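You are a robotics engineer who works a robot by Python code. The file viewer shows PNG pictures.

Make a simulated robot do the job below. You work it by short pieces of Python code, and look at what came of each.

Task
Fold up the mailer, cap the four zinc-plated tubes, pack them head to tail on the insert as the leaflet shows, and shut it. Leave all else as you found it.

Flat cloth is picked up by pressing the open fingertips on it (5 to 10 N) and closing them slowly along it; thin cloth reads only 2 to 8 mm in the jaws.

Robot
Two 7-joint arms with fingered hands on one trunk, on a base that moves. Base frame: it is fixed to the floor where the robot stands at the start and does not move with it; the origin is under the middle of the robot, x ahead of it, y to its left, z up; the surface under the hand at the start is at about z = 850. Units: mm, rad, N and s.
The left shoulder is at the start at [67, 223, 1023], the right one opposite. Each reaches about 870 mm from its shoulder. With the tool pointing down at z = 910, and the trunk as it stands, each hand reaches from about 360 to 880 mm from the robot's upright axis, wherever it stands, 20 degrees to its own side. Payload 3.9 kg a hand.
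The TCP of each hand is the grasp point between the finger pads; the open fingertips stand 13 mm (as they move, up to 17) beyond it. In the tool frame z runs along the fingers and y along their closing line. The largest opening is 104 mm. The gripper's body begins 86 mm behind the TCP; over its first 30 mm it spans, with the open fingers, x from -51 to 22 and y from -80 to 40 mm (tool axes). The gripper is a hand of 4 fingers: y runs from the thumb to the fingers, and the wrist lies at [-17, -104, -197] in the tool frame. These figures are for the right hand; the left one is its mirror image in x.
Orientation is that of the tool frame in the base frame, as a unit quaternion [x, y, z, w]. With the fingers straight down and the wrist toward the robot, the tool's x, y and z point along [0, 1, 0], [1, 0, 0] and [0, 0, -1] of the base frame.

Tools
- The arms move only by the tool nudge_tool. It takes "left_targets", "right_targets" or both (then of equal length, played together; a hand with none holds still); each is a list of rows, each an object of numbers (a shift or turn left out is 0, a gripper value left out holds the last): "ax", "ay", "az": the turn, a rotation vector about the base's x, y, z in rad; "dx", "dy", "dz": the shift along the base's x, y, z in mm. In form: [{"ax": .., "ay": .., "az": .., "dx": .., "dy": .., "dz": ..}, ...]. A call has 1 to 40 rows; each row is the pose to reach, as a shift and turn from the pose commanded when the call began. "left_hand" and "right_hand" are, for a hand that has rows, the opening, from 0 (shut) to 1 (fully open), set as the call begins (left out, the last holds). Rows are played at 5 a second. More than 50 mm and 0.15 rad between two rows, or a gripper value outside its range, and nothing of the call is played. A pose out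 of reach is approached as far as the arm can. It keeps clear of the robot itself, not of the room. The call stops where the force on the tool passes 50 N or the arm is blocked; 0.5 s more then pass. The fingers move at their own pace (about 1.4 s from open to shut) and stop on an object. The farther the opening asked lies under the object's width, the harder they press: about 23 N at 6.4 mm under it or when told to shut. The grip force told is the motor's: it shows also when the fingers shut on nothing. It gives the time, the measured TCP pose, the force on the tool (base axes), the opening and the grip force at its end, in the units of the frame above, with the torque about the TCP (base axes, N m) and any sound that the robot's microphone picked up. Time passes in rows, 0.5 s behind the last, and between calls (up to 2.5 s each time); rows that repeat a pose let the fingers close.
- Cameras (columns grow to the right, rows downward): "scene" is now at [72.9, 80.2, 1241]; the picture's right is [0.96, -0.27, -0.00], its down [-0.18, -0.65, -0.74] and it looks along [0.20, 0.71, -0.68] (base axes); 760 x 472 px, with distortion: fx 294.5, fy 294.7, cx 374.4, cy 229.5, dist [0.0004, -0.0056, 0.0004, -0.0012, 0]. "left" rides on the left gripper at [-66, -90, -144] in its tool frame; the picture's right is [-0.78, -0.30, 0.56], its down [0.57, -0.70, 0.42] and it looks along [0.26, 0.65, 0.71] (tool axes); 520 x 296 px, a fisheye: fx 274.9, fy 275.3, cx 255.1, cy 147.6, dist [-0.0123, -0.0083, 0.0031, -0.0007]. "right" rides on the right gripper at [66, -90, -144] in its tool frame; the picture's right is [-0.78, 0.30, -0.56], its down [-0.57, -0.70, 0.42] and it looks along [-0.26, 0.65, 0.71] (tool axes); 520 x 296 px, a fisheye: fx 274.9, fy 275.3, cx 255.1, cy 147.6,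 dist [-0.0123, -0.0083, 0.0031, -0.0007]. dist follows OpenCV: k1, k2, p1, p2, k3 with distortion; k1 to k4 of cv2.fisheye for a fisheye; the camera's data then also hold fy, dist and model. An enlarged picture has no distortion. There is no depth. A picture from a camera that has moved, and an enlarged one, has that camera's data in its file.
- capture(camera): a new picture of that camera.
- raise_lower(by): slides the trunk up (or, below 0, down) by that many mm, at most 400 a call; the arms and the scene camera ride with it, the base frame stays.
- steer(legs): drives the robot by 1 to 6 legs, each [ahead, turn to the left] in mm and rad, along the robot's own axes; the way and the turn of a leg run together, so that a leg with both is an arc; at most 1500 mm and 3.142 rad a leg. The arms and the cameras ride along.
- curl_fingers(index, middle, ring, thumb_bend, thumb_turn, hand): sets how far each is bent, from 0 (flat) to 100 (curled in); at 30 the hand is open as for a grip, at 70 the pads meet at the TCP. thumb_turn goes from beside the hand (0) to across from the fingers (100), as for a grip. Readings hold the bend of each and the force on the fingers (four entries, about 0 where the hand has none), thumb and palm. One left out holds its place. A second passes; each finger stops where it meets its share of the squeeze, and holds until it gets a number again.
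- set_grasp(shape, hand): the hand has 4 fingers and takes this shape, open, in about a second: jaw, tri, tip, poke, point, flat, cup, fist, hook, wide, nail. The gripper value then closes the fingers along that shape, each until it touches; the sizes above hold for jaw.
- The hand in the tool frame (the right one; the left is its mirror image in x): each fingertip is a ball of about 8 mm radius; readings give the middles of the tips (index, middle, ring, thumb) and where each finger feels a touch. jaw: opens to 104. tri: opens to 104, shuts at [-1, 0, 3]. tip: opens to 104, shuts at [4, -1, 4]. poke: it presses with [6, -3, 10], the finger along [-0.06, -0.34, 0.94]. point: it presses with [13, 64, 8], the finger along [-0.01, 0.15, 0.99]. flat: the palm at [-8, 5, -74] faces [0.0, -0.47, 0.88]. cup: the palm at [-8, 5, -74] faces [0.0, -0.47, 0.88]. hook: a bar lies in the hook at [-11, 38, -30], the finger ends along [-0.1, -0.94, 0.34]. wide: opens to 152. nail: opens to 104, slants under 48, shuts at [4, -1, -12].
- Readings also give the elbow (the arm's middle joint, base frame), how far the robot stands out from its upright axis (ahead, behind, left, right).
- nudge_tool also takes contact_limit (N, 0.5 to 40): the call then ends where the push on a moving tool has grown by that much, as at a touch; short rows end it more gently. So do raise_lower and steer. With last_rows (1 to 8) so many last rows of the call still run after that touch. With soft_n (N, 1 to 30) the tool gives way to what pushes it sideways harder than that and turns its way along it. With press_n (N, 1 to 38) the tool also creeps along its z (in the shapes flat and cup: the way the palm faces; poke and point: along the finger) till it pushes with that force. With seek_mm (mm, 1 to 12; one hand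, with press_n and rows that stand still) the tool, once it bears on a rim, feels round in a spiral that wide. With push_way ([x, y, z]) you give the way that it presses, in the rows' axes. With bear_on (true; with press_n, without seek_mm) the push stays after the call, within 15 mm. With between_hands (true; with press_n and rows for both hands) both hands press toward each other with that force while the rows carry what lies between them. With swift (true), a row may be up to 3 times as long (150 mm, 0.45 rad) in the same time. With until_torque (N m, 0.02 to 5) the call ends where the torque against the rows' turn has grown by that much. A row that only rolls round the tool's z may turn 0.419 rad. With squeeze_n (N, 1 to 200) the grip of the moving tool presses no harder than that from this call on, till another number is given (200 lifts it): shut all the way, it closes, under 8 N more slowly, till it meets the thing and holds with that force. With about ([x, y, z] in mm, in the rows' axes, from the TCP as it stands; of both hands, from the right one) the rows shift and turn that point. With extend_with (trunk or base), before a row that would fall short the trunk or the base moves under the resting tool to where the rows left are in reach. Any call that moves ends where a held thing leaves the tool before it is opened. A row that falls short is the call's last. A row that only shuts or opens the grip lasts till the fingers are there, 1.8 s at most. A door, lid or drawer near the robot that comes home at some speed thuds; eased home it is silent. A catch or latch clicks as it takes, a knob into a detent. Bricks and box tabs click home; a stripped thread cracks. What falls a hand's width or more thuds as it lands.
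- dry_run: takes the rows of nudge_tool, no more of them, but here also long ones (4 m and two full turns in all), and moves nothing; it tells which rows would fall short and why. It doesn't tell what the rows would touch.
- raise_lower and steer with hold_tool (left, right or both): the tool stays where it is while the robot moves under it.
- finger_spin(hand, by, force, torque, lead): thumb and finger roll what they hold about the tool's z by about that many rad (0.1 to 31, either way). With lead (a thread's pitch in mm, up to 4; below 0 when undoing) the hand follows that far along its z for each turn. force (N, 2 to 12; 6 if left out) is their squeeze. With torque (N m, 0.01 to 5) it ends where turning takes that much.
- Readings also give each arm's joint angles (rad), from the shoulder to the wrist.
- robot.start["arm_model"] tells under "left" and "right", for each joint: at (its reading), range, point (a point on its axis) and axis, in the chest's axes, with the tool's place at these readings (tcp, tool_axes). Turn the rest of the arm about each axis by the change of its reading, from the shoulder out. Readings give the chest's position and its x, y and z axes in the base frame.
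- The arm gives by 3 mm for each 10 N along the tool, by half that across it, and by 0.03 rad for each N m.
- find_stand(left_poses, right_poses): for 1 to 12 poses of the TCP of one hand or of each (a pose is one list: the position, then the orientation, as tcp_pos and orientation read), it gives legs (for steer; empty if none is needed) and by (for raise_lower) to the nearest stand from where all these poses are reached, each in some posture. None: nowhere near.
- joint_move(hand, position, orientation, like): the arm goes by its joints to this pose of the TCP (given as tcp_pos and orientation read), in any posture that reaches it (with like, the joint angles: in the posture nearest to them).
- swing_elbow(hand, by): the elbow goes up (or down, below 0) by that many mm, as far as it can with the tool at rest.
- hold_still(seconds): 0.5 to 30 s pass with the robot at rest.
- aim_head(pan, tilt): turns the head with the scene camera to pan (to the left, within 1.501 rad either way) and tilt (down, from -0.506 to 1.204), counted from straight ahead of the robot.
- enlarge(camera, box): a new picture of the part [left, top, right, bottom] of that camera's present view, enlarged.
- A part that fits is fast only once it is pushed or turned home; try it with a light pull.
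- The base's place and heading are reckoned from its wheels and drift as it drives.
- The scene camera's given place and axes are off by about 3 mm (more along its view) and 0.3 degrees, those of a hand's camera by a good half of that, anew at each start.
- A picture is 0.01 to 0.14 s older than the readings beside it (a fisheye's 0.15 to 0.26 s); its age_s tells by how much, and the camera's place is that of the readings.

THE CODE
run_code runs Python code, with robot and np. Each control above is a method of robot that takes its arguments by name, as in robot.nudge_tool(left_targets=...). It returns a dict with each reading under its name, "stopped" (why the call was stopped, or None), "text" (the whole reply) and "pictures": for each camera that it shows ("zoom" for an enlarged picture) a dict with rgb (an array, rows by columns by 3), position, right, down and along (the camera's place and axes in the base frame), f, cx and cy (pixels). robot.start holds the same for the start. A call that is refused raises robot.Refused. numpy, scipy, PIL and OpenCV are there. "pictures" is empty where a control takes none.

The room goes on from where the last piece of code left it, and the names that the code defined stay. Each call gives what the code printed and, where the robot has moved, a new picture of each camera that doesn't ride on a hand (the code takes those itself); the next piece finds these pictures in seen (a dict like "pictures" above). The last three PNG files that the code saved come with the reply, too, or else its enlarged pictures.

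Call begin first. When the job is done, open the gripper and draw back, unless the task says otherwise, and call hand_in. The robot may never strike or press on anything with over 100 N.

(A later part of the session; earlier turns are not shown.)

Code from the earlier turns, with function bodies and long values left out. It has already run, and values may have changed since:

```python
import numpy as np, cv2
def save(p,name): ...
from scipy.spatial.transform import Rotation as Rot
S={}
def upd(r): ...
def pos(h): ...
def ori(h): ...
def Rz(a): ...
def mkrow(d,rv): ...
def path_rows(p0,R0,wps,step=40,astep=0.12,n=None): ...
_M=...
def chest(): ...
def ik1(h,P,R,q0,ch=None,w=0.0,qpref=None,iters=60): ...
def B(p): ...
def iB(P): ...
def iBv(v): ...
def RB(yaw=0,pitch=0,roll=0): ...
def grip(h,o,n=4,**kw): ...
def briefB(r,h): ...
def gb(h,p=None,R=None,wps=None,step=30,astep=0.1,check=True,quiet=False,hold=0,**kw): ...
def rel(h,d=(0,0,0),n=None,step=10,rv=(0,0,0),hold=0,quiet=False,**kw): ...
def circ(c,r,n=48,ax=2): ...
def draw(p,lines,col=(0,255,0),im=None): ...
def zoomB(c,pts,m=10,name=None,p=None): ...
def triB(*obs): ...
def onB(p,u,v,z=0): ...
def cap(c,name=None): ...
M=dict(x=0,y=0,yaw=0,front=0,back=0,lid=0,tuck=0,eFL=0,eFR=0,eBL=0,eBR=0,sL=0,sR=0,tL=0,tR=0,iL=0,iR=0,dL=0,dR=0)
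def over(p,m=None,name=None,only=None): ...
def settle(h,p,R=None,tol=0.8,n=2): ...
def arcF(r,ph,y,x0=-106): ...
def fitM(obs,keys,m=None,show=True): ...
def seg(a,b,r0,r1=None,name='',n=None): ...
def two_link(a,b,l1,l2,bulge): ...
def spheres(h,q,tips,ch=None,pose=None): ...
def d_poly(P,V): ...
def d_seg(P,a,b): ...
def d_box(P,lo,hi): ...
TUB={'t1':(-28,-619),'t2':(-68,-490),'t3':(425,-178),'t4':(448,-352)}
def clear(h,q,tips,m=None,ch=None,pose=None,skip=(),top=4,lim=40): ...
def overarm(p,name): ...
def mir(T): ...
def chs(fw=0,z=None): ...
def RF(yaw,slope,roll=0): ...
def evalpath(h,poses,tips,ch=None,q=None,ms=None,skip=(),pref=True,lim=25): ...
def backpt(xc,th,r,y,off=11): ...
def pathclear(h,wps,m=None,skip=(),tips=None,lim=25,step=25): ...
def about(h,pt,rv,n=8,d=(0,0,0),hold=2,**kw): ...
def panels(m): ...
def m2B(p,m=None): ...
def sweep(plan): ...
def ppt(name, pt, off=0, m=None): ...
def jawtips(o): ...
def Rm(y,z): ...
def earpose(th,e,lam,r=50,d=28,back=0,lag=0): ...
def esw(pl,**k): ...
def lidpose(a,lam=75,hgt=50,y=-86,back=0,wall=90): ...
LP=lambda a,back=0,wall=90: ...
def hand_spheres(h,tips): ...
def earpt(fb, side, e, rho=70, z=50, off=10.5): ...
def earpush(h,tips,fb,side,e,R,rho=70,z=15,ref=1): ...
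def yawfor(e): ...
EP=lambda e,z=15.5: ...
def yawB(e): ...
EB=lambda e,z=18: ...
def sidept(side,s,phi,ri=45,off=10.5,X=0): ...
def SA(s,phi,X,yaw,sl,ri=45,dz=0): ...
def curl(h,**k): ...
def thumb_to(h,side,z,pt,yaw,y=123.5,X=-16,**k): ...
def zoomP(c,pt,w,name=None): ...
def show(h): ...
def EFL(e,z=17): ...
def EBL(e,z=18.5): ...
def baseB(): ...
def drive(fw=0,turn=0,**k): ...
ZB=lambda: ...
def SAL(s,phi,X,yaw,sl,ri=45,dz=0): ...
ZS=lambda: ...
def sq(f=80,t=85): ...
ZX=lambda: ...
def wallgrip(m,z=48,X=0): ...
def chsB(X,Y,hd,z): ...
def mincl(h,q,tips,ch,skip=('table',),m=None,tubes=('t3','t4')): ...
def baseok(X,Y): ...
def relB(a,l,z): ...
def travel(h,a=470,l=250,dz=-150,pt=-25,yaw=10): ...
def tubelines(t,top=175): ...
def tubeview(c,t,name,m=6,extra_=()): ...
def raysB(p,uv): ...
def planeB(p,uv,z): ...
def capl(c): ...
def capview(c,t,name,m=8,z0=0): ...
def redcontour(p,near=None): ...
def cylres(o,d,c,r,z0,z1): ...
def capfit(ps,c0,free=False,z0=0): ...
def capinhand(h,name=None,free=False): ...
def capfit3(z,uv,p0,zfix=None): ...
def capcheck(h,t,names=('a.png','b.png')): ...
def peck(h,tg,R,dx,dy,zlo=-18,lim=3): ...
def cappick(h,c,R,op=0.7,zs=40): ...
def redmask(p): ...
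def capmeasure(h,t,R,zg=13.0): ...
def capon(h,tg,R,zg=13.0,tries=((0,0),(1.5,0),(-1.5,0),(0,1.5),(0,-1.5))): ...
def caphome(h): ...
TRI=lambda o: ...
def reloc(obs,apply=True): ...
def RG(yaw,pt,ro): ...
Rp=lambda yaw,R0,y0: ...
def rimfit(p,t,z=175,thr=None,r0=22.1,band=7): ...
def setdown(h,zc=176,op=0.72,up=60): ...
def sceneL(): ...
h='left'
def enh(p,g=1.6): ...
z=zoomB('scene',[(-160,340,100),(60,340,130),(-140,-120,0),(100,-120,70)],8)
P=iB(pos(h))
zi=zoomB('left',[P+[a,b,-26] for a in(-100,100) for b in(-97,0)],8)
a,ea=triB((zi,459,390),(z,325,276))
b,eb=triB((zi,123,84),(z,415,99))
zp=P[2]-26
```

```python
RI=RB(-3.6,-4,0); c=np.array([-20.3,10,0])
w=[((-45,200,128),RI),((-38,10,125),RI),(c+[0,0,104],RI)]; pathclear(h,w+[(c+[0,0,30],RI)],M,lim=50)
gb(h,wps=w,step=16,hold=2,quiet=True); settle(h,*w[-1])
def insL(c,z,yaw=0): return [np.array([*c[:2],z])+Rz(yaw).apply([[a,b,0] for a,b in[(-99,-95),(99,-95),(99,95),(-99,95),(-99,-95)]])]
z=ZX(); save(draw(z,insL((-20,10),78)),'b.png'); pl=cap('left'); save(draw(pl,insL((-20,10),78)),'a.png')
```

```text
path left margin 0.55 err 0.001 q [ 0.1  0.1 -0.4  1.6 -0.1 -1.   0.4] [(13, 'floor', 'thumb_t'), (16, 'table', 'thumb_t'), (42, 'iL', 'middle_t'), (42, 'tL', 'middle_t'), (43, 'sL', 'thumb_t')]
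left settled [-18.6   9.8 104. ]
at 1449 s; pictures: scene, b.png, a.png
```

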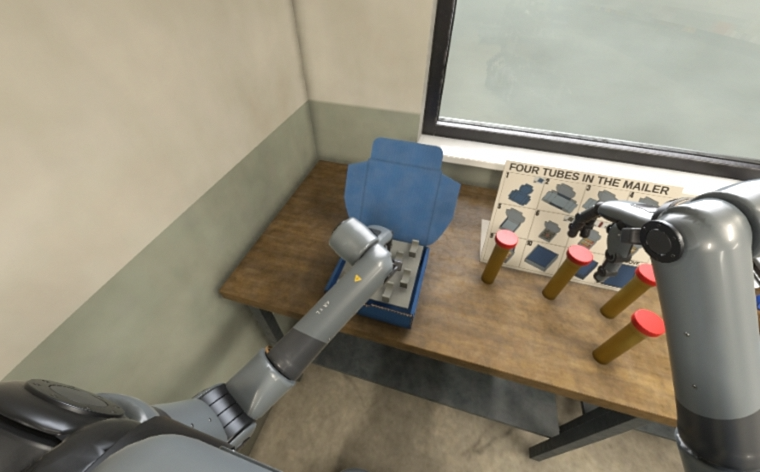

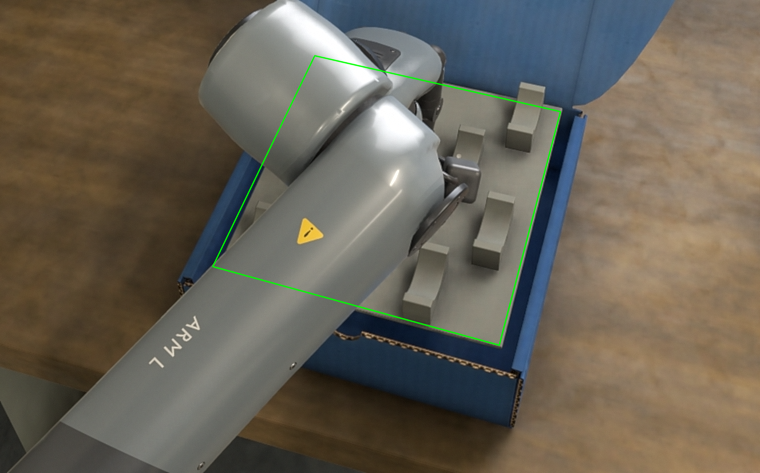

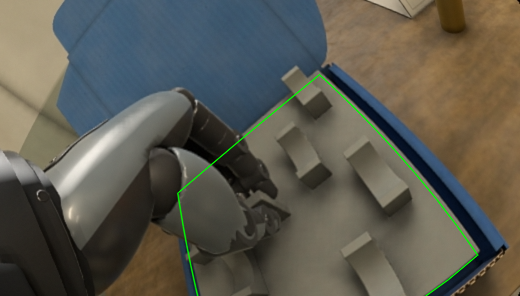

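```python
r=gb(h,c+[-1,0.5,40],RI,step=5,contact_limit=2.5,hold=1)
r=rel(h,(0,0,-16),step=1.2,contact_limit=2.5,hold=1)
if iB(pos(h))[2]<34:
    grip(h,0.35,n=5); rel(h,(0,0,70),step=12,quiet=True); gb(h,(-70,200,200),RB(-10,-4,0),step=30,quiet=True)
z=ZX(); save(draw(z,insL((-20,10),4)),'b.png'); save(enh(z),'a.png')
```

```text
left t=1452.6 stop=None B=[-22.6  10.6  40.1] F=[-0.1 -0.3 -1.2] T=[ 0.01 -0.02 -0.02] open=1.7 grip=16.0 ff=[6.7, 9.5, 0.0, 0.0, 16.0, 0.0]
   elbowB=[-478.  122.  210.] j=[ 0.12  0.2  -0.41  1.63 -0.07 -0.99  0.46]
left t=1455.3 stop=stopped in row 11 (left hand): the force on the tool changed by as much as was asked; the commanded pose now lies on the row's line, as far along as the tool got B=[-20.7   9.8  30.2] F=[-0.2 -0.4  0.8] T=[-0.01  0.01 -0.02] open=2.2 grip=16.1 ff=[6.0, 10.6, 0.0, 0.0, 16.4, 0.1]
   elbowB=[-475.  130.  210.] j=[ 0.13  0.23 -0.44  1.61 -0.06 -0.97  0.51]
  >> stopped in row 11 (left hand): the force on the tool changed by as much as was asked; the commanded pose now lies on the row's line, as far along as the tool got
at 1461 s; pictures: scene, b.png, a.png
```

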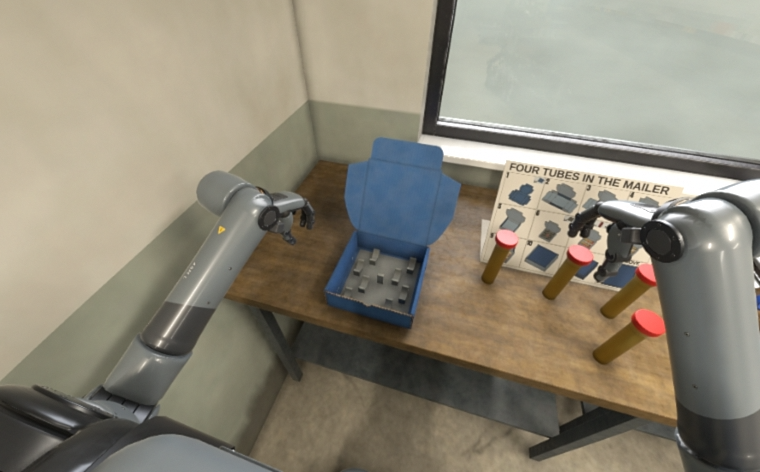

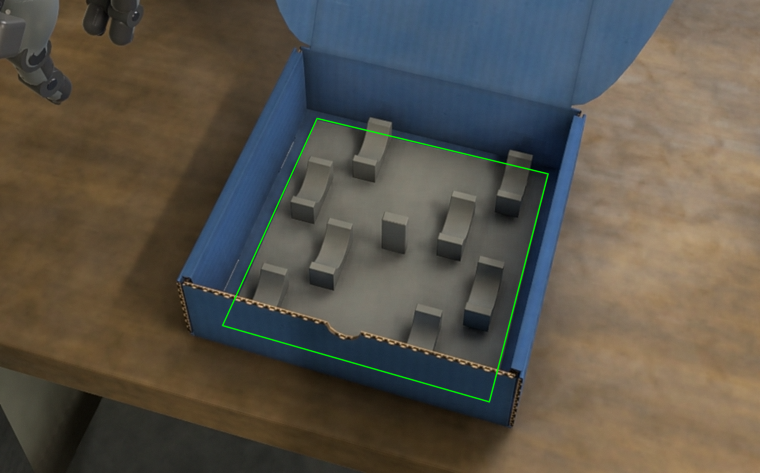

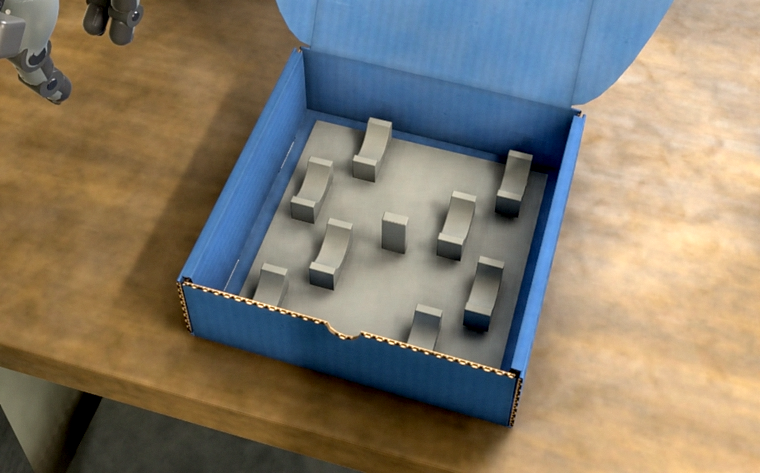

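```python
pts={'r4L':[(354,157),(376,163),(392,122),(369,118)],'r4R':[(498,190),(521,196),(532,154),(509,150)],'r3L':[(291,197),(313,203),(334,160),(310,156)],'r3R':[(437,232),(461,237),(477,196),(452,191)],'r2L':[(308,262),(332,268),(353,224),(329,218)],'r2R':[(465,303),(490,310),(505,262),(479,256)]}
for k,v in pts.items():
    P=np.array([onB(z,u,w_,25) for u,w_ in v])-[M['x'],M['y'],0]; print(k,P[:,:2].mean(0).round(1),P[:,0].round(),P[:,1].round())
def RS(h,psi,tilt=0):
    s=1 if h=='left' else -1; a=np.radians(psi); t=np.radians(tilt)
    return Rm(s*np.array([-np.sin(a),np.cos(a),0]),np.array([np.cos(a)*np.cos(t),np.sin(a)*np.cos(t),-np.sin(t)]))
TUBS=dict(TUB); TUB.clear()
for psi in(-30,-50,-70):
    print('L',psi); evalpath('left',[(np.array([-100,-280,105]),RS('left',psi))],mir(jawtips(60)),q=[0.2,0.2,-0.6,1.4,1.4,-0.3,0],ms=[M],lim=60)
for psi in(20,40,60):
    print('R',psi); evalpath('right',[(np.array([-100,-400,105]),RS('right',psi))],jawtips(60),q=[0.2,0.2,-0.6,1.4,1.4,-0.3,0],ms=[M],lim=60)
TUB.update(TUBS)
print(np.round(S['left_joint angles'],2),np.round(S['right_joint angles'],2))
```

```text
r4L [74.4 39.4] [54. 53. 96. 95.] [48. 30. 30. 49.]
r4R [ 76.2 -72.4] [56. 56. 97. 96.] [-64. -81. -81. -63.]
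r3L [24.9 71.6] [ 4.  4. 47. 45.] [81. 63. 62. 80.]
r3R [ 26.1 -40. ] [ 6.  7. 46. 45.] [-30. -48. -50. -31.]
r2L [-25.2  39.8] [-45. -45.  -5.  -5.] [50. 32. 30. 48.]
r2R [-24.4 -73. ] [-44. -45.  -4.  -5.] [-64. -81. -83. -64.]
L -30
0 e 0.0 mg 0.08 2 [-0.1 -0.3 -0.8  1.3  1.2  0.9  0.2] el [-545.  -33.  221.] [(57, 'table', 'palm')]
L -50
0 e 0.0 mg 0.29 2 [-0.1 -0.1 -0.8  1.5  1.3  0.5  0.2] el [-554.   26.  204.] [(57, 'table', 'palm')]
L -70
0 e 0.0 mg 0.52 2 [ 0.   0.1 -0.8  1.6  1.4  0.2  0.3] el [-515.   92.  200.] [(57, 'table', 'palm')]
R 20
0 e 0.0 mg 0.52 2 [-0.5  0.1 -0.2  1.9  1.3  0.4  0.3] el [-647. -390.  220.] [(58, 'table', 'palm')]
R 40
0 e 0.0 mg 0.32 2 [-0.4 -0.1  0.2  1.9  1.9 -0.4 -0.3] el [-631. -346.  215.] [(57, 'table', 'palm')]
R 60
0 e 0.0 mg 0.59 2 [-0.3  0.2  0.2  1.7  2.  -0.7 -0.2] el [-606. -427.  213.] [(57, 'table', 'palm')]
[ 0.02  0.58  0.06  2.1   0.61 -1.34  0.08] [ 0.35  0.5  -0.08  2.23  0.52 -1.73  0.3 ]
at 1461 s; pictures: none, as the robot has not moved
```

```python
def findcapped(k,c='scene',name=None):
    t=np.array(TUB[k],float); z=zoomB(c,np.vstack([circ((*t,177),34),circ((*t,163),34)]),4); f=capfit([z],t,z0=163); TUB[k]=tuple(f[0]); print(k,t.round(1),f)
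    if name: save(draw(z,[circ((*f[0],176),26),circ((*f[0],163),26)]),name)
    return f[0]
upd(robot.aim_head(pan=-0.1,tilt=0.8))
for k in TUB: findcapped(k,name=k+'.png' if k in('t3','t4') else None)
def toppick(h,k,R,via=()):
    c=np.array([*TUB[k],174.]); grip(h,0.75,n=1); w=list(via)+[(c+[0,0,75],R),(c+[0,0,40],R)]; b=pathclear(h,w+[(c,R)],M,lim=50,skip=(k,)); assert all(v[0]>10 for v in b.values())
    gb(h,wps=w,step=28,hold=1,quiet=True); settle(h,*w[-1],tol=1.2); r=gb(h,c,R,step=6,contact_limit=3,hold=1,quiet=True); assert not r['stopped']; settle(h,c,R,tol=1.2)
    r=grip(h,0,n=6,squeeze_n=14); r=rel(h,(0,0,18),step=5,hold=3); print(S[h+'_fingertips']); assert iBv(S[h+'_ft_force'])[2]<-1.5
def topplace(h,k,xy,R,via=()):
    w=list(via)+[(np.array([*xy,192.]),R)]; b=pathclear(h,w,M,lim=50,skip=(k,)); gb(h,wps=w,step=20,hold=2,quiet=True)
    p=setdown(h,174); TUB[k]=tuple(p[:2].round(1))
SLp=(-95,-270); SRp=(-95,-400)
h='right'; RT=RB(25,0,0); toppick(h,'t3',RT); topplace(h,'t3',SLp,RT)
```

```text
t1 [ -63.9 -550.1] (array([ -64.73, -545.33]), 0.1)
t2 [  70.6 -590.8] (array([  67.74, -586.6 ]), 0.29)
t3 [  91.5 -282.5] (array([  83.59, -280.36]), 0.09)
t4 [  87.8 -446.5] (array([  81.67, -444.24]), 0.11)
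  path right margin 0.31 err 0.0 q [ 0.6  0.4 -0.4  1.4  0.5 -1.2  0.1] []
right settled [  84.2 -279.5  214.1]
right settled [  83.8 -281.5  173.6]
right t=1472.9 stop=None B=[  85.1 -281.9  191.7] F=[-1.   0.3 -2.8] T=[ 0.01 -0.   -0.05] open=42.4 grip=14.0 ff=[6.3, 7.1, 0.0, 0.0, 13.1, 0.0]
   elbowB=[-327. -437.  293.] j=[ 0.65  0.37 -0.36  1.48  0.53 -1.28  0.09]
[[9.4, 29.2, 4.3], [-10.5, 27.5, 3.6], [-30.4, -3.9, -64.2], [0.2, -32.2, 2.7]]
  path right margin 0.32 err 0.0 q [ 0.2  0.4 -0.4  2.2  0.4 -1.5  0.3] []
  >> stopped in row 8 (right hand): the force on the tool changed by as much as was asked; the commanded pose now lies on the row's line, as far along as the tool got
[ -94.9 -270.2  173.7] [ 0.2  0.5 -1.9]
  >> stopped in row 4 (right hand): the force on the tool changed by as much as was asked; the commanded pose now lies on the row's line, as far along as the tool got
[ -94.6 -270.5  173.3] [ 0.3 -0.1 -2.1]
  >> stopped in row 3 (right hand): the force on the tool changed by as much as was asked; the commanded pose now lies on the row's line, as far along as the tool got
[ -95.  -271.1  173.3] [ 0.1  0.2 -1.8]
  >> stopped in row 4 (right hand): the force on the tool changed by as much as was asked; the commanded pose now lies on the row's line, as far along as the tool got
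[ -95.  -270.7  173.2] [ 0.   0.7 -1.7]
Traceback (most recent call last):
  File "code240", line 15, in <module>
    h='right'; RT=RB(25,0,0); toppick(h,'t3',RT); topplace(h,'t3',SLp,RT)
                                                  ~~~~~~~~^^^^^^^^^^^^^^^
  File "code240", line 13, in topplace
    p=setdown(h,174); TUB[k]=tuple(p[:2].round(1))
  File "code224", line 8, in setdown
    else: raise RuntimeError('no contact')
          ^^^^^^^^^^^^^^^^^^^^^^^^^^^^^^^^
RuntimeError: no contact
at 1485 s; pictures: scene, t3.png, t4.png
```

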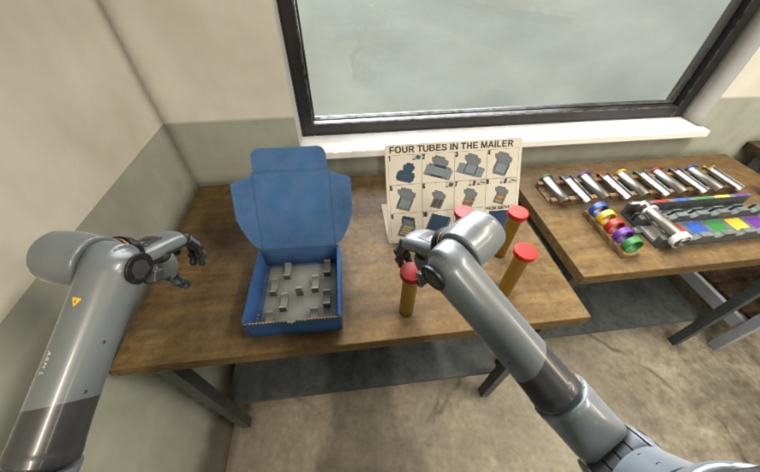

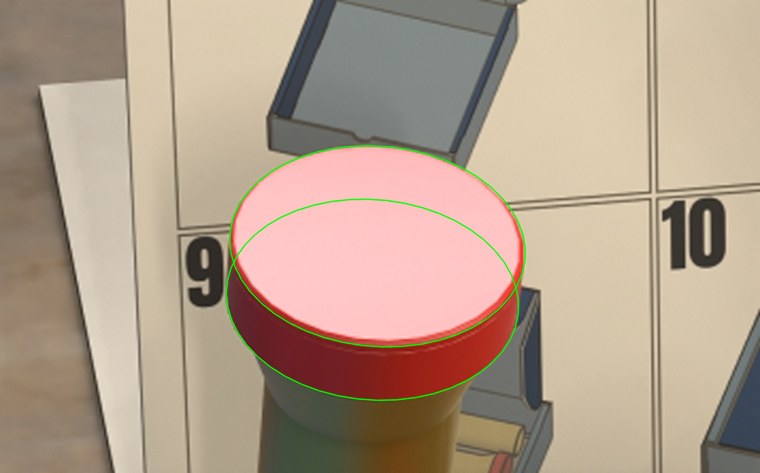

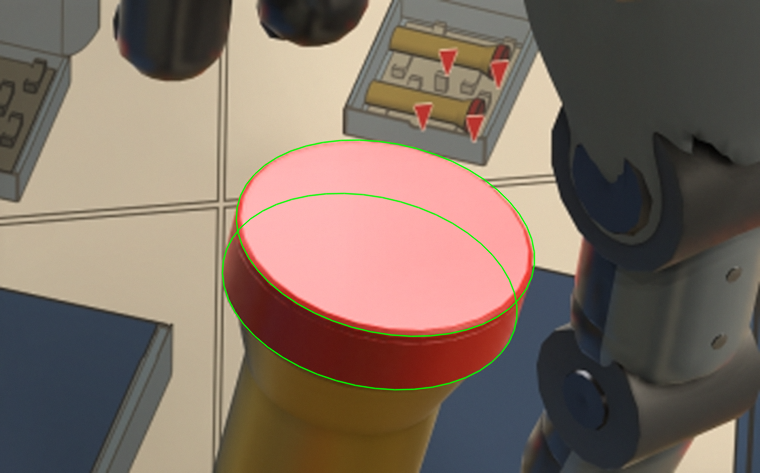

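```python
def setdown(h,zc=176,op=0.72,up=60):
    z=iB(pos(h))[2]
    if z>zc+8: rel(h,(0,0,zc+6-z),step=5,quiet=True,hold=2)
    for i in range(3):
        rows=[mkrow([0,0,-k],[0,0,0]) for k in range(1,13)]; r=upd(robot.nudge_tool(**{h+'_targets':rows},contact_limit=3.5)); p=iB(pos(h)); print('down',p.round(1),iBv(S[h+'_ft_force']).round(1),bool(r['stopped']))
        if r['stopped'] and p[2]<zc+2.5: break
    else: raise RuntimeError('no contact')
    r=grip(h,op,n=6); rel(h,(0,0,up),step=12,quiet=True); return p
rel(h,(0,0,-0.7),n=1,hold=1); grip(h,0.72,n=6); rel(h,(0,0,60),step=12,quiet=True); TUB['t3']=(-95,-270.7)
gb(h,(-40,-450,290),RB(15,0,0),step=30,quiet=True)
findcapped('t3')
h='left'; upd(robot.set_grasp(shape='jaw',hand=h)); grip(h,0.62,n=1)
def sidewps(h,k,psi,zg,short=4,back=70):
    R=RS(h,psi); a=np.radians(psi); u=np.array([np.cos(a),np.sin(a),0]); c=np.array([*TUB[k],zg])-u*(3.5+short); return R,c,u
R,c,u=sidewps(h,'t3',-70,112)
w=[((-110,60,230),Rot.from_rotvec(0.5*(R*ori(h).inv()).as_rotvec())*ori(h)),(c-u*85+[0,0,90],R),(c-u*75,R),(c,R)]; pathclear(h,w,M,lim=60,tips=mir(jawtips(64)))
```

```text
right t=1485.6 stop=None B=[ -94.6 -270.7  173.3] F=[ 0.  -0.4  0.1] T=[-0.   -0.05  0.01] open=41.8 grip=13.7 ff=[7.1, 6.2, 0.0, 0.0, 13.0, 0.0]
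   elbowB=[-473. -475.  226.] j=[ 0.13  0.43 -0.42  2.17  0.35 -1.41  0.24]
t3 [ -95.  -270.7] (array([ -97.18, -268.31]), 0.17)
  path left margin 0.09 err 0.0 q [-0.3 -0.3 -0.3  1.6  1.5 -0.4 -0.3] [(-6, 'sR', 'palm'), (-5, 'tR', 'palm'), (-4, 'front', 'palm'), (-2, 'eFR', 'palm'), (-1, 'iR', 'palm'), (8, 't3', 'thumb_t')]
at 1494 s; pictures: scene, 1404_zoom.png
```

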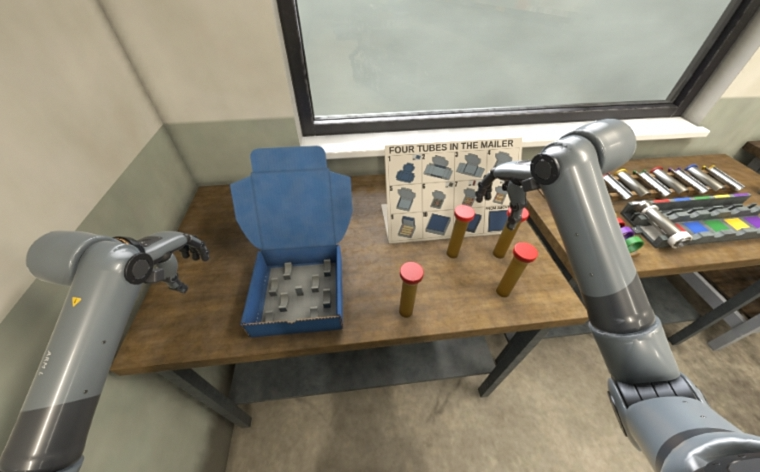

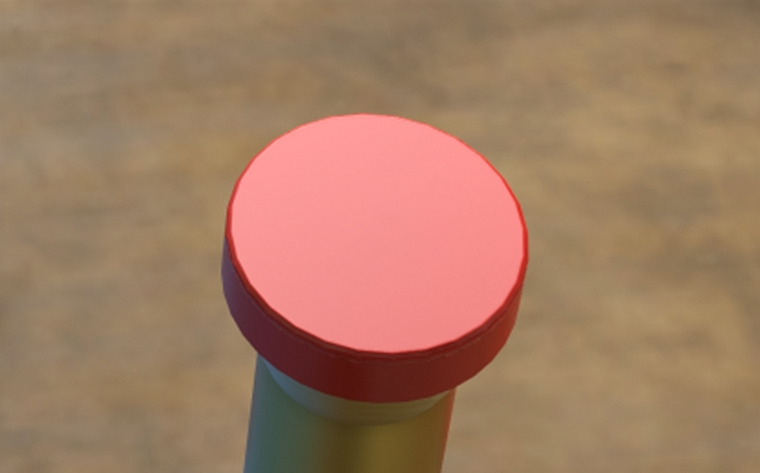

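```python
r=upd(robot.swing_elbow(hand=h,by=60)); briefB(r,h)
for psi,back in[(-45,45),(-55,42),(-35,45)]:
    R,c,u=sidewps(h,'t3',psi,112)
    w=[((-110,40,230),Rot.from_rotvec(0.5*(R*ori(h).inv()).as_rotvec())*ori(h)),(c-u*70+[0,0,70],R),(c-u*back,R),(c,R)]; pathclear(h,w,M,lim=60,tips=mir(jawtips(64)))
```

```text
left t=1495.0 stop=None B=[-71.6 197.6 199.7] F=[-0.1  0.1 -0.1] T=[-0.01  0.01  0.02] open=64.8 grip=0.0 ff=[0.0, 0.1, 0.1, 0.0, 0.0, 0.0]
   elbowB=[-519.  300.  302.] j=[-0.03  0.87 -0.05  2.11  0.73 -1.16  0.29]
  path left margin 0.02 err 0.017 q [-0.4 -0.4 -0.6  1.5  0.7  0.4  0.4] [(8, 't3', 'index_t'), (51, 'sR', 'ring'), (53, 'tR', 'ring'), (55, 'eFR', 'ring'), (55, 'front', 'ring'), (58, 'iR', 'ring')]
  path left margin 0.1 err 0.0 q [-0.3 -0.3 -0.6  1.5  0.5  0.3  0.7] [(8, 't3', 'middle_t'), (36, 'sR', 'ring'), (38, 'tR', 'ring'), (40, 'eFR', 'ring'), (40, 'front', 'ring'), (44, 'iR', 'ring')]
  path left margin 0.02 err 0.136 q [-0.3 -0.4 -0.7  1.4  0.9  0.7  0.2] [(8, 't3', 'thumb_t')]
at 1495 s; pictures: scene
```

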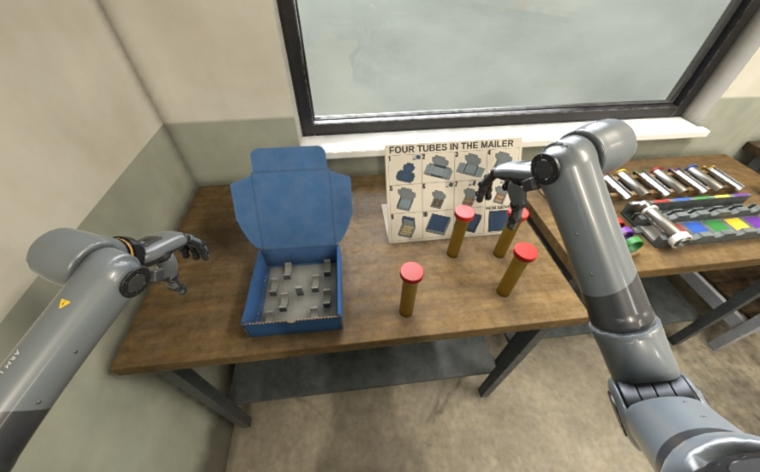

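```python
rel('left',(0,0,60),step=30,quiet=True)
drive(0,-22); upd(robot.aim_head(pan=0.42,tilt=0.85))
z=ZX(); save(z,'a.png'); over(z,M,'b.png')
```

```text
drive 0 -22 None [-607.7 -143.3  -22.7]
at 1499 s; pictures: scene, a.png, b.png
```

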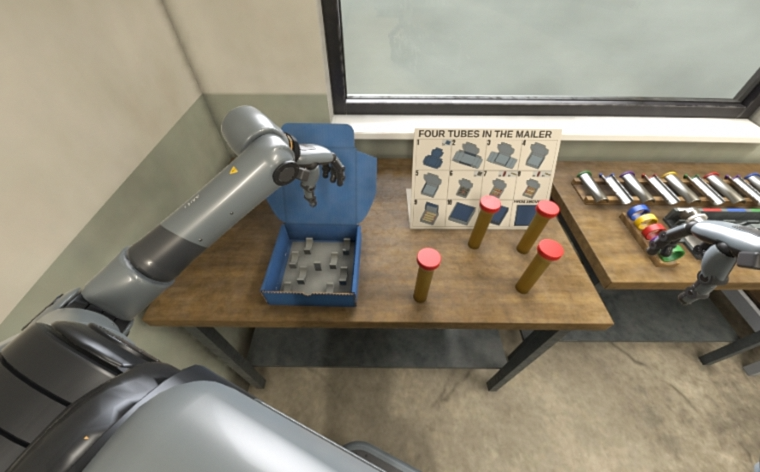

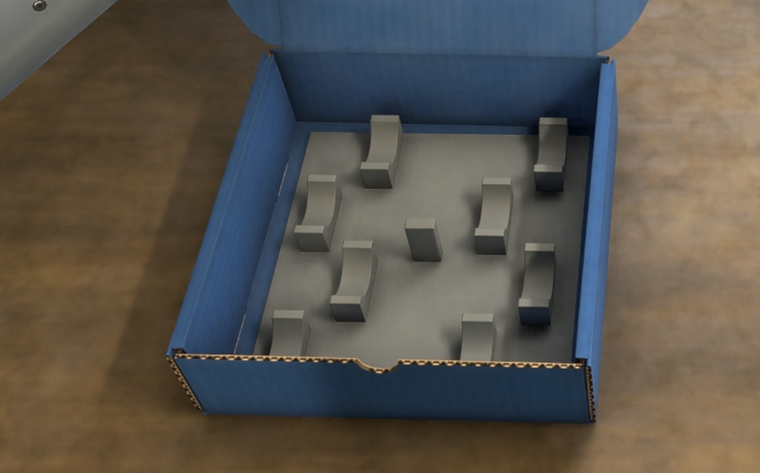

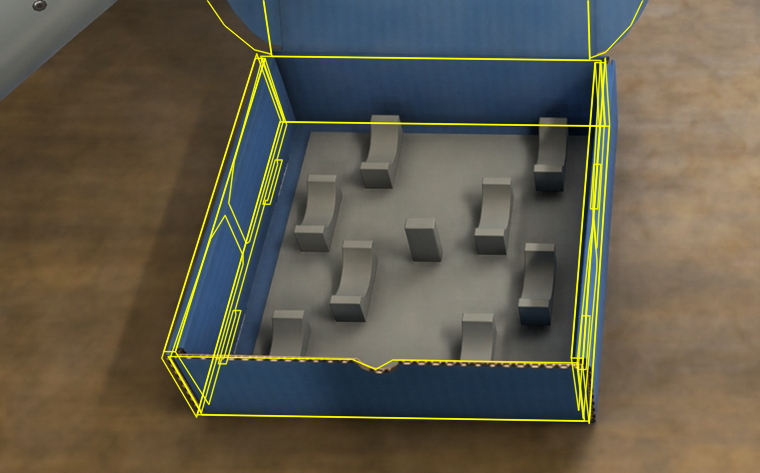

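```python
reloc([(m2B((-111,114,69)),z,167,355),(m2B((111,-114,69)),z,616,62),(m2B((-111,-114,69)),z,597,366),(m2B((-111,-114,0)),z,595,422),(m2B((111,114,69)),z,261,55),
 (m2B((96.5,-81,25)),z,567,118),(m2B((95,49,25)),z,372,115),(m2B((4,81,25)),z,295,233),(m2B((-45,50,25)),z,330,304),(m2B((-45,-81,25)),z,549,307)])
ROW={1:-74.5,2:-24.8,3:25.4,4:75.3}
def cradL():
    L=[]
    for k,x in ROW.items():
        for y in((72,-40.5) if k%2 else (40,-72.5)): L.append(np.array([m2B((x+a,y+b,25)) for a,b in[(-21,-9),(21,-9),(21,9),(-21,9),(-21,-9)]]))
    return L
save(draw(z,cradL()),'b.png'); findcapped('t3')
for psi,back in[(-45,45),(-55,42)]:
    R,c,u=sidewps(h,'t3',psi,112)
    w=[((-90,-120,240),Rot.from_rotvec(0.55*(R*ori(h).inv()).as_rotvec())*ori(h)),(c-u*70+[0,0,70],R),(c-u*back,R),(c,R)]; pathclear(h,w,M,lim=60,tips=mir(jawtips(64)))
```

```text
reloc [-607.7 -143.3  -22.7] -> [-606.4 -139.8  -22.5] res [[-1.9, -2.5], [1.7, 1.3], [-1.1, 2.1], [-2.3, -2.9], [0.9, -1.8], [-1.4, -0.1], [-2.7, -0.7], [1.7, 1.2], [2.8, 2.1], [2.3, 1.3]]
t3 [ -97.2 -268.3] (array([ -96.49, -267.58]), 0.11)
  path left margin 0.02 err 0.032 q [-0.5 -0.4 -0.4  1.7  0.7  0.5  0.5] [(8, 't3', 'index_t'), (50, 'sR', 'ring'), (52, 'tR', 'ring'), (54, 'eFR', 'ring'), (54, 'front', 'ring'), (58, 'iR', 'ring')]
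  path left margin 0.03 err 0.0 q [-0.5 -0.3 -0.4  1.8  0.5  0.3  0.7] [(8, 't3', 'middle_t'), (36, 'sR', 'ring'), (37, 'tR', 'ring'), (39, 'front', 'ring'), (40, 'eFR', 'ring'), (43, 'iR', 'ring')]
at 1499 s; pictures: b.png
```

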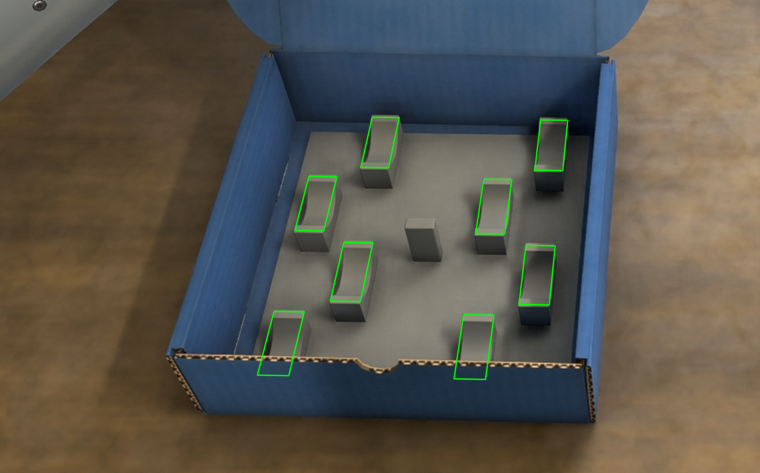

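```python
for psi in(-50,-60):
    R,c,u=sidewps(h,'t3',psi,112)
    for q0 in([-0.2,0.2,-0.6,1.8,1.4,0.3,0],[-0.1,0.5,-0.9,1.8,1.8,0.5,0],[-0.1,0.6,-0.9,1.8,0,0.5,1.2],[0,0.5,-0.9,1.8,2.5,-0.5,-1],[0,0.5,-0.9,1.8,-0.8,0.7,2]):
        evalpath(h,[(c,R)],mir(jawtips(64)),q=q0,ms=[M],lim=45,skip=('t3',))
print(np.round(S['left_joint angles'],2), iB(chest()[0]))
w=[((-90,-120,240),Rot.from_rotvec(0.55*(R*ori(h).inv()).as_rotvec())*ori(h)),(c-u*70+[0,0,70],R),(c-u*45,R),(c,R)]
rows=path_rows(pos(h),ori(h),[(B(a),b) for a,b in w],30,0.1); print(robot.dry_run(left_targets=rows)['text'][:600])
```

```text
0 e 0.0 mg 0.48 2 [-0.4  0.1 -0.6  1.8  1.4  0.6  0.1] el [-530.   71.  210.] []
0 e 0.0 mg 0.66 4 [-0.2  0.3 -0.7  1.9  1.6  0.9  0.1] el [-455.  120.  212.] []
0 e 0.01 mg 0.02 2 [-0.5 -0.4 -0.4  1.7  0.5  0.4  0.7] el [-593.  -40.  244.] []
0 e 0.01 mg 0.02 2 [-0.5 -0.4 -0.1  1.7  2.8 -0.4 -1.6] el [-590.  -32.  240.] []
0 e 0.042 mg 0.02 2 [-0.5 -0.4 -0.4  1.7  0.4  0.4  0.7] el [-594.  -39.  244.] []
0 e 0.0 mg 0.59 2 [-0.3  0.2 -0.5  1.9  1.4  0.5  0.2] el [-514.  102.  212.] []
0 e 0.0 mg 0.62 4 [-0.2  0.5 -0.7  1.9  1.7  0.8  0.2] el [-437.  150.  223.] []
0 e 0.0 mg 0.12 2 [-0.5 -0.3 -0.3  1.7  0.2  0.3  1. ] el [-583.  -14.  232.] []
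0 e 0.0 mg 0.21 2 [-0.5 -0.2 -0.1  1.8  2.6 -0.2 -1.2] el [-573.   16.  224.] []
0 e 0.018 mg 0.02 2 [-0.5 -0.4 -0.3  1.6 -0.2  0.3  1.4] el [-586.  -39.  240.] []
[ 0.04  0.93  0.03  2.17  0.83 -1.29  0.32] [-606.568 -142.052  490.2  ]
left hand would fall short: row 18, 19, 20, 21, 22, 23, 24 (row 18: the arm would meet the robot's body; short by 14.0 mm and 0.105 rad; another posture of the arm reaches the last pose; with extend_with the robot looks for a place from which the rows are in reach)
left fingertips at the last pose, as now bent (base frame): [[250.0, 224.0, 972.0], [251.0, 225.0, 951.0], [249.0, 227.0, 929.0], [190.0, 171.0, 962.0]]
at 1499 s; pictures: scene
```

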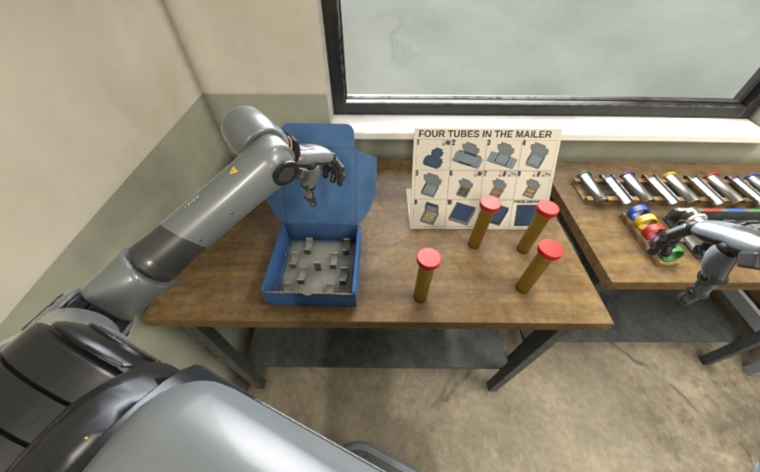

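```python
def dryw(h,w,step=30):
    rows=path_rows(pos(h),ori(h),[(B(a),b) for a,b in w],step,0.1); t=robot.dry_run(**{h+'_targets':rows})['text']; print(t.split('\n')[0][:260]); return 'fall short' not in t
R,c,u=sidewps(h,'t3',-55,112)
w=[((-70,-130,260),Rot.from_rotvec(0.6*(R*ori(h).inv()).as_rotvec())*ori(h))]; pathclear(h,w,M,lim=60)
if dryw(h,w):
    gb(h,wps=w,step=30,check=False); r=upd(robot.swing_elbow(hand=h,by=70)); briefB(r,h)
    w=[(c-u*70+[0,0,95],R),(c-u*45,R),(c,R)]; pathclear(h,w,M,lim=60,tips=mir(jawtips(64))); dryw(h,w)
```

```text
path left margin 0.06 err 0.0 q [-0.5  0.1 -0.1  2.5  0.3 -0.7  0.8] []
every row is in reach
left t=1502.3 stop=None B=[ -68.4 -130.4  260.8] F=[ 0.5 -0.4  0.4] T=[ 0.02 -0.    0.  ] open=64.8 grip=0.0 ff=[0.0, 0.0, 0.0, 0.0, 0.0, 0.0]
   elbowB=[-539.  116.  221.] j=[-0.46  0.17 -0.11  2.45  0.27 -0.71  0.86]
left t=1503.8 stop=None B=[ -68.7 -130.2  259.6] F=[ 0.1 -0.3  0.2] T=[ 0.01  0.02 -0.04] open=64.8 grip=0.1 ff=[0.0, 0.0, 0.0, 0.1, 0.0, 0.1]
   elbowB=[-476.  247.  288.] j=[-0.47  0.74 -0.23  2.36 -0.19 -0.47  1.75]
  path left margin 0.02 err 0.019 q [-0.5 -0.4 -0.3  1.7  0.2  0.3  0.9] [(8, 't3', 'index_t'), (34, 'sR', 'ring'), (35, 'tR', 'ring'), (37, 'front', 'ring'), (38, 'eFR', 'ring'), (41, 'iR', 'ring')]
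left hand would fall short: row 6, 7, 8, 9, 10, 11, 12, 13, 14 (row 6: the arm would meet the robot's body; short by 15.0 mm and 0.087 rad; another posture of the arm reaches the last pose; with extend_with the robot looks for a place from which the rows are i
at 1504 s; pictures: scene
```

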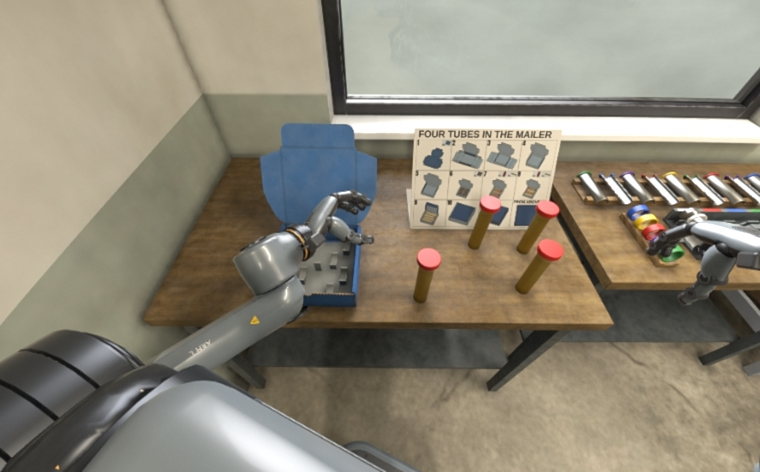

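```python
def PLc(h,row,pitch,yoff,z): return m2B((ROW[row],yoff,z)),RB(0,pitch,0)
def simpath(h,poses,q0,ch,tips,skip=(),step=25):
    q,e=ik1(h,B(poses[0][0]),poses[0][1],q0,ch,qpref=np.array(q0)); rg=_M[h]['rg']; P0,R0=B(poses[0][0]),poses[0][1]; print(' start',q.round(1),round(e,3))
    for a,b in poses[1:]:
        wm=9; best=(999,)
        for r in path_rows(P0,R0,[(B(a),b)],step,0.1):
            q,e=ik1(h,P0+[r['dx'],r['dy'],r['dz']],Rot.from_rotvec([r['ax'],r['ay'],r['az']])*R0,q,ch); wm=min(wm,np.minimum(q-rg[:,0],rg[:,1]-q).min()); cl=clear(h,q,tips,M,ch,skip=skip,lim=60)
            if cl and cl[0][0]<best[0]: best=cl[0]
        P0,R0=B(a),b; print('  ',q.round(1),'mg',round(wm,2),round(e,3),best)
for fw,zz in[(-130,490),(-130,400),(-170,420)]:
    print(fw,zz); R,c,u=sidewps(h,'t3',-55,112); Rq=RB(0,20,0)
    simpath(h,[(c-u*70+[0,0,150],R),(c-u*45,R),(c,R),(c+[0,0,110],R),((-90,-120,230),Rot.from_rotvec(0.5*(Rq*R.inv()).as_rotvec())*R),PLc(h,1,20,-12,150),PLc(h,1,20,-12,36)],[-0.1,0.4,-0.7,1.8,1.6,0.5,0.2],chs(fw,zz),mir(jawtips(40)),skip=('t3',))
```

```text
-130 490
 start [ 0.   0.6 -0.5  2.2  2.3  0.8 -0.3] 0.0
   [ 0.1  0.4 -0.6  1.7  1.8  0.7  0.1] mg 0.4 0.0 (34, 'sR', 'ring')
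   [ 0.2  0.3 -0.6  1.5  1.8  0.7  0.1] mg 0.7 0.0 (47, 'sR', 'palm')
   [ 0.2  0.4 -0.5  1.9  2.2  0.8 -0.3] mg 0.65 0.0 (999,)
   [ 2.2  0.9 -2.5  2.1  2.8  0.6  0.5] mg 0.02 0.646 (999,)
   [ 2.4  0.6 -2.5  2.   2.8 -0.1  0.6] mg 0.02 1.093 (999,)
   [ 2.   0.5 -2.5  1.8  2.8  0.   0.6] mg 0.02 0.996 (999,)
-130 400
 start [ 0.1  0.7 -0.4  2.3  2.6  1.  -0.5] 0.0
   [ 0.1  0.5 -0.6  2.   2.1  0.8 -0.2] mg 0.23 0.0 (34, 'sR', 'ring')
   [ 0.2  0.4 -0.6  1.8  2.2  0.8 -0.2] mg 0.63 0.0 (47, 'sR', 'palm')
   [ 0.3  0.5 -0.5  2.   2.5  0.9 -0.5] mg 0.36 0.0 (999,)
   [ 0.6 -0.4  0.8  2.2  2.8  1.6 -3. ] mg 0.02 0.532 (999,)
   [ 0.5  0.1  0.5  1.8  2.8  2.  -3. ] mg 0.02 0.375 (999,)
   [ 0.3  0.   0.5  1.7  2.8  1.7 -3. ] mg 0.02 0.349 (3, 'floor', 'index_t')
-170 420
 start [ 0.2  0.7 -0.5  2.2  2.6  0.9 -0.5] 0.0
   [ 0.2  0.5 -0.6  1.8  2.1  0.8 -0.1] mg 0.32 0.0 (34, 'sR', 'ring')
   [ 0.3  0.4 -0.6  1.6  2.1  0.7 -0.1] mg 0.75 0.0 (47, 'sR', 'palm')
   [ 0.3  0.5 -0.5  1.9  2.5  0.9 -0.4] mg 0.4 0.0 (999,)
   [ 2.5  0.8 -2.5  2.2  2.8  0.5  0.7] mg 0.02 0.921 (999,)
   [ 2.1  1.2 -2.5  1.8  1.7 -0.6  1.2] mg 0.02 0.0 (999,)
   [ 1.8  1.  -2.5  1.7  1.5 -0.4  1.4] mg 0.02 0.001 (-4, 'front', 'thumb_t')
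at 1504 s; pictures: none, as the robot has not moved
```

```python
TUB['sL']=(-85,235)
for fw,hd,zz in[(0,-22.5,490),(-100,-22.5,490),(-100,-22.5,420),(0,0,490)]:
    X,Y,h0=baseB(); ch=chsB(X+fw*np.cos(np.radians(h0)),Y+fw*np.sin(np.radians(h0)),hd,zz)
    for psi in(-45,-60):
        print(fw,hd,zz,psi); R,c,u=sidewps(h,'sL',psi,112); Rq=RB(0,20,0)
        simpath(h,[(c-u*60+[0,0,130],RB(-30,-10,0)),(c-u*70+[0,0,60],R),(c-u*45,R),(c,R),(c+[0,0,90],R),PLc(h,1,20,-12,150),PLc(h,1,20,-12,36)],[0,0.8,0,2,0.8,-1.2,0.2],ch,mir(jawtips(40)),skip=('sL',))
TUB.pop('sL')
```

```text
0 -22.5 490 -45
 start [-0.6  0.5  1.1  2.2  1.4 -1.5 -0.6] 0.0
   [-0.3 -0.1  1.3  1.9  1.8 -1.1  0.1] mg 0.28 0.0 (-54, 'wallL', 'w7')
   [-0.3 -0.1  1.3  1.7  1.8 -1.1 -0.1] mg 0.28 0.0 (20, 'wallL', 'w7')
   [-0.2 -0.2  1.2  1.7  1.7 -1.  -0.1] mg 0.25 0.0 (49, 'wallL', 'w7')
   [-0.3 -0.2  1.2  2.   1.6 -1.   0.2] mg 0.21 0.0 (999,)
   [-0.1  0.3  0.   2.2  0.2 -1.8  0.5] mg 0.14 0.0 (999,)
   [-0.2  0.3 -0.1  2.   0.1 -1.5  0.5] mg 0.24 0.0 (-4, 'front', 'thumb_t')
0 -22.5 490 -60
 start [-0.5  0.5  1.1  2.1  1.4 -1.5 -0.6] 0.0
   [-0.3  0.2  1.3  1.6  1.9 -1.3  0.1] mg 0.45 0.0 (-91, 'wallL', 'w7')
   [-0.2  0.1  1.2  1.4  1.9 -1.3 -0.1] mg 0.54 0.0 (-50, 'wallL', 'w7')
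   [-0.2  0.1  1.2  1.5  1.8 -1.3 -0.1] mg 0.47 0.0 (-16, 'wallL', 'w7')
   [-0.3  0.   1.2  1.8  1.8 -1.2  0.2] mg 0.43 0.0 (4, 'wallL', 'w7')
   [-0.1  0.5 -0.   2.2  0.4 -1.8  0.7] mg 0.18 0.0 (9, 'wallL', 'w7')
   [-0.2  0.5 -0.2  2.   0.2 -1.5  0.7] mg 0.28 0.0 (-4, 'front', 'thumb_t')
-100 -22.5 490 -45
 start [-0.4  0.7  0.8  2.   1.3 -1.3 -0.5] 0.0
   [-0.2 -0.1  1.1  1.8  1.6 -0.9  0.2] mg 0.34 0.0 (-54, 'wallL', 'w7')
   [-0.1 -0.1  1.1  1.6  1.7 -0.9 -0.1] mg 0.34 0.0 (20, 'wallL', 'w7')
   [-0.1 -0.1  1.1  1.6  1.6 -0.9 -0.1] mg 0.32 0.0 (49, 'wallL', 'w7')
   [-0.2 -0.1  1.   1.9  1.4 -0.8  0.3] mg 0.3 0.0 (999,)
   [ 0.2  0.4 -0.1  1.9  0.3 -1.8  0.6] mg 0.23 0.0 (999,)
   [ 0.1  0.4 -0.1  1.7  0.2 -1.5  0.6] mg 0.29 0.0 (-4, 'front', 'thumb_t')
-100 -22.5 490 -60
 start [-0.4  0.7  0.8  2.   1.3 -1.3 -0.5] 0.0
   [-0.2  0.2  1.1  1.5  1.8 -1.2  0.1] mg 0.58 0.0 (-91, 'wallL', 'w7')
   [-0.1  0.2  1.1  1.3  1.8 -1.2 -0.1] mg 0.6 0.0 (-50, 'wallL', 'w7')
   [-0.1  0.1  1.1  1.4  1.7 -1.1 -0.1] mg 0.54 0.0 (-16, 'wallL', 'w7')
   [-0.2  0.1  1.   1.7  1.6 -1.   0.2] mg 0.52 0.0 (4, 'wallL', 'w7')
   [ 0.2  0.6 -0.2  1.9  0.4 -1.7  0.7] mg 0.29 0.0 (9, 'wallL', 'w7')
   [ 0.1  0.5 -0.3  1.7  0.4 -1.4  0.7] mg 0.34 0.0 (-4, 'front', 'thumb_t')
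-100 -22.5 420 -45
 start [-0.3  0.7  0.9  2.1  1.3 -1.5 -0.4] 0.0
   [-0.1 -0.1  1.2  2.   1.4 -1.   0.4] mg 0.29 0.0 (-54, 'wallL', 'w7')
   [-0.1 -0.1  1.2  1.9  1.5 -1.   0.2] mg 0.27 0.0 (20, 'wallL', 'w7')
   [-0.  -0.2  1.1  1.9  1.4 -0.9  0.2] mg 0.24 0.0 (49, 'wallL', 'w7')
   [-0.  -0.2  1.1  2.1  1.2 -0.9  0.5] mg 0.23 0.0 (999,)
   [ 0.3  0.5 -0.   2.   0.4 -2.   0.6] mg 0.05 0.0 (999,)
   [ 0.2  0.4 -0.1  1.8  0.3 -1.7  0.6] mg 0.11 0.0 (-4, 'front', 'thumb_t')
-100 -22.5 420 -60
 start [-0.3  0.8  0.9  2.   1.3 -1.5 -0.4] 0.0
   [-0.1  0.2  1.2  1.8  1.6 -1.2  0.3] mg 0.49 0.0 (-91, 'wallL', 'w7')
   [-0.1  0.1  1.2  1.6  1.6 -1.2  0.2] mg 0.52 0.0 (-50, 'wallL', 'w7')
   [-0.   0.1  1.1  1.7  1.6 -1.2  0.2] mg 0.46 0.0 (-16, 'wallL', 'w7')
   [-0.1  0.1  1.1  1.9  1.5 -1.1  0.4] mg 0.46 0.0 (4, 'wallL', 'w7')
   [ 0.3  0.7 -0.1  2.   0.6 -1.9  0.8] mg 0.12 0.0 (9, 'wallL', 'w7')
   [ 0.2  0.6 -0.2  1.8  0.4 -1.6  0.7] mg 0.18 0.0 (-4, 'front', 'thumb_t')
0 0 490 -45
 start [-0.2  0.8  0.5  2.1  1.3 -1.3 -0.4] 0.0
   [-0.3  0.   0.7  1.9  1.7 -0.9  0.1] mg 0.42 0.0 (-54, 'wallL', 'w7')
   [-0.2 -0.   0.7  1.7  1.7 -0.9 -0.1] mg 0.4 0.0 (20, 'wallL', 'w7')
   [-0.2 -0.   0.7  1.7  1.7 -0.8 -0.1] mg 0.36 0.0 (49, 'wallL', 'w7')
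   [-0.2 -0.   0.6  2.   1.5 -0.8  0.3] mg 0.36 0.0 (999,)
   [ 0.3  0.4 -0.5  1.9  0.3 -1.8  0.7] mg 0.23 0.0 (999,)
   [ 0.2  0.4 -0.6  1.7  0.3 -1.5  0.7] mg 0.3 0.0 (-4, 'front', 'thumb_t')
0 0 490 -60
 start [-0.2  0.8  0.5  2.   1.3 -1.3 -0.5] 0.0
   [-0.2  0.3  0.7  1.6  1.8 -1.1  0.1] mg 0.51 0.0 (-91, 'wallL', 'w7')
   [-0.1  0.2  0.7  1.4  1.8 -1.2 -0.1] mg 0.63 0.0 (-50, 'wallL', 'w7')
   [-0.1  0.2  0.6  1.5  1.8 -1.1 -0.1] mg 0.56 0.0 (-16, 'wallL', 'w7')
   [-0.2  0.2  0.6  1.8  1.7 -1.   0.2] mg 0.56 0.0 (4, 'wallL', 'w7')
   [ 0.4  0.5 -0.6  2.   0.5 -1.7  0.8] mg 0.29 0.0 (9, 'wallL', 'w7')
   [ 0.3  0.5 -0.7  1.7  0.4 -1.4  0.8] mg 0.35 0.0 (-4, 'front', 'thumb_t')
at 1504 s; pictures: none, as the robot has not moved
```

```python
w=[((-30,-130,290),RB(-25,-3,0))]; pathclear(h,w,M,lim=60); dryw(h,w); gb(h,wps=w,step=30,check=False)
upd(robot.set_grasp(shape='tri',hand=h))
drive(-60,0); drive(0,22); upd(robot.aim_head(pan=0.1,tilt=0.8))
print(iB(pos('left')).round(),iB(pos('right')).round())
z=ZX(); save(draw(z,cradL()),'b.png')
```

```text
path left margin 0.08 err 0.0 q [ 0.5  1.5 -0.6  2.4  0.8 -1.1  1.1] []
every row is in reach
left t=1506.5 stop=None B=[ -32.3 -130.3  291.3] F=[-0.2 -0.1 -0.3] T=[-0.03 -0.03 -0.02] open=64.8 grip=0.0 ff=[0.0, 0.1, 0.0, 0.0, 0.1, 0.0]
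   elbowB=[-263.  259.  466.] j=[ 0.48  1.44 -0.59  2.38  0.81 -1.17  1.11]
drive -60 0 None [-663.8 -117.9  -22.6]
drive 0 22 None [-661.7 -118.3   -0.5]
[-135.  110.  291.] [ -98. -429.  291.]
at 1512 s; pictures: scene, b.png
```

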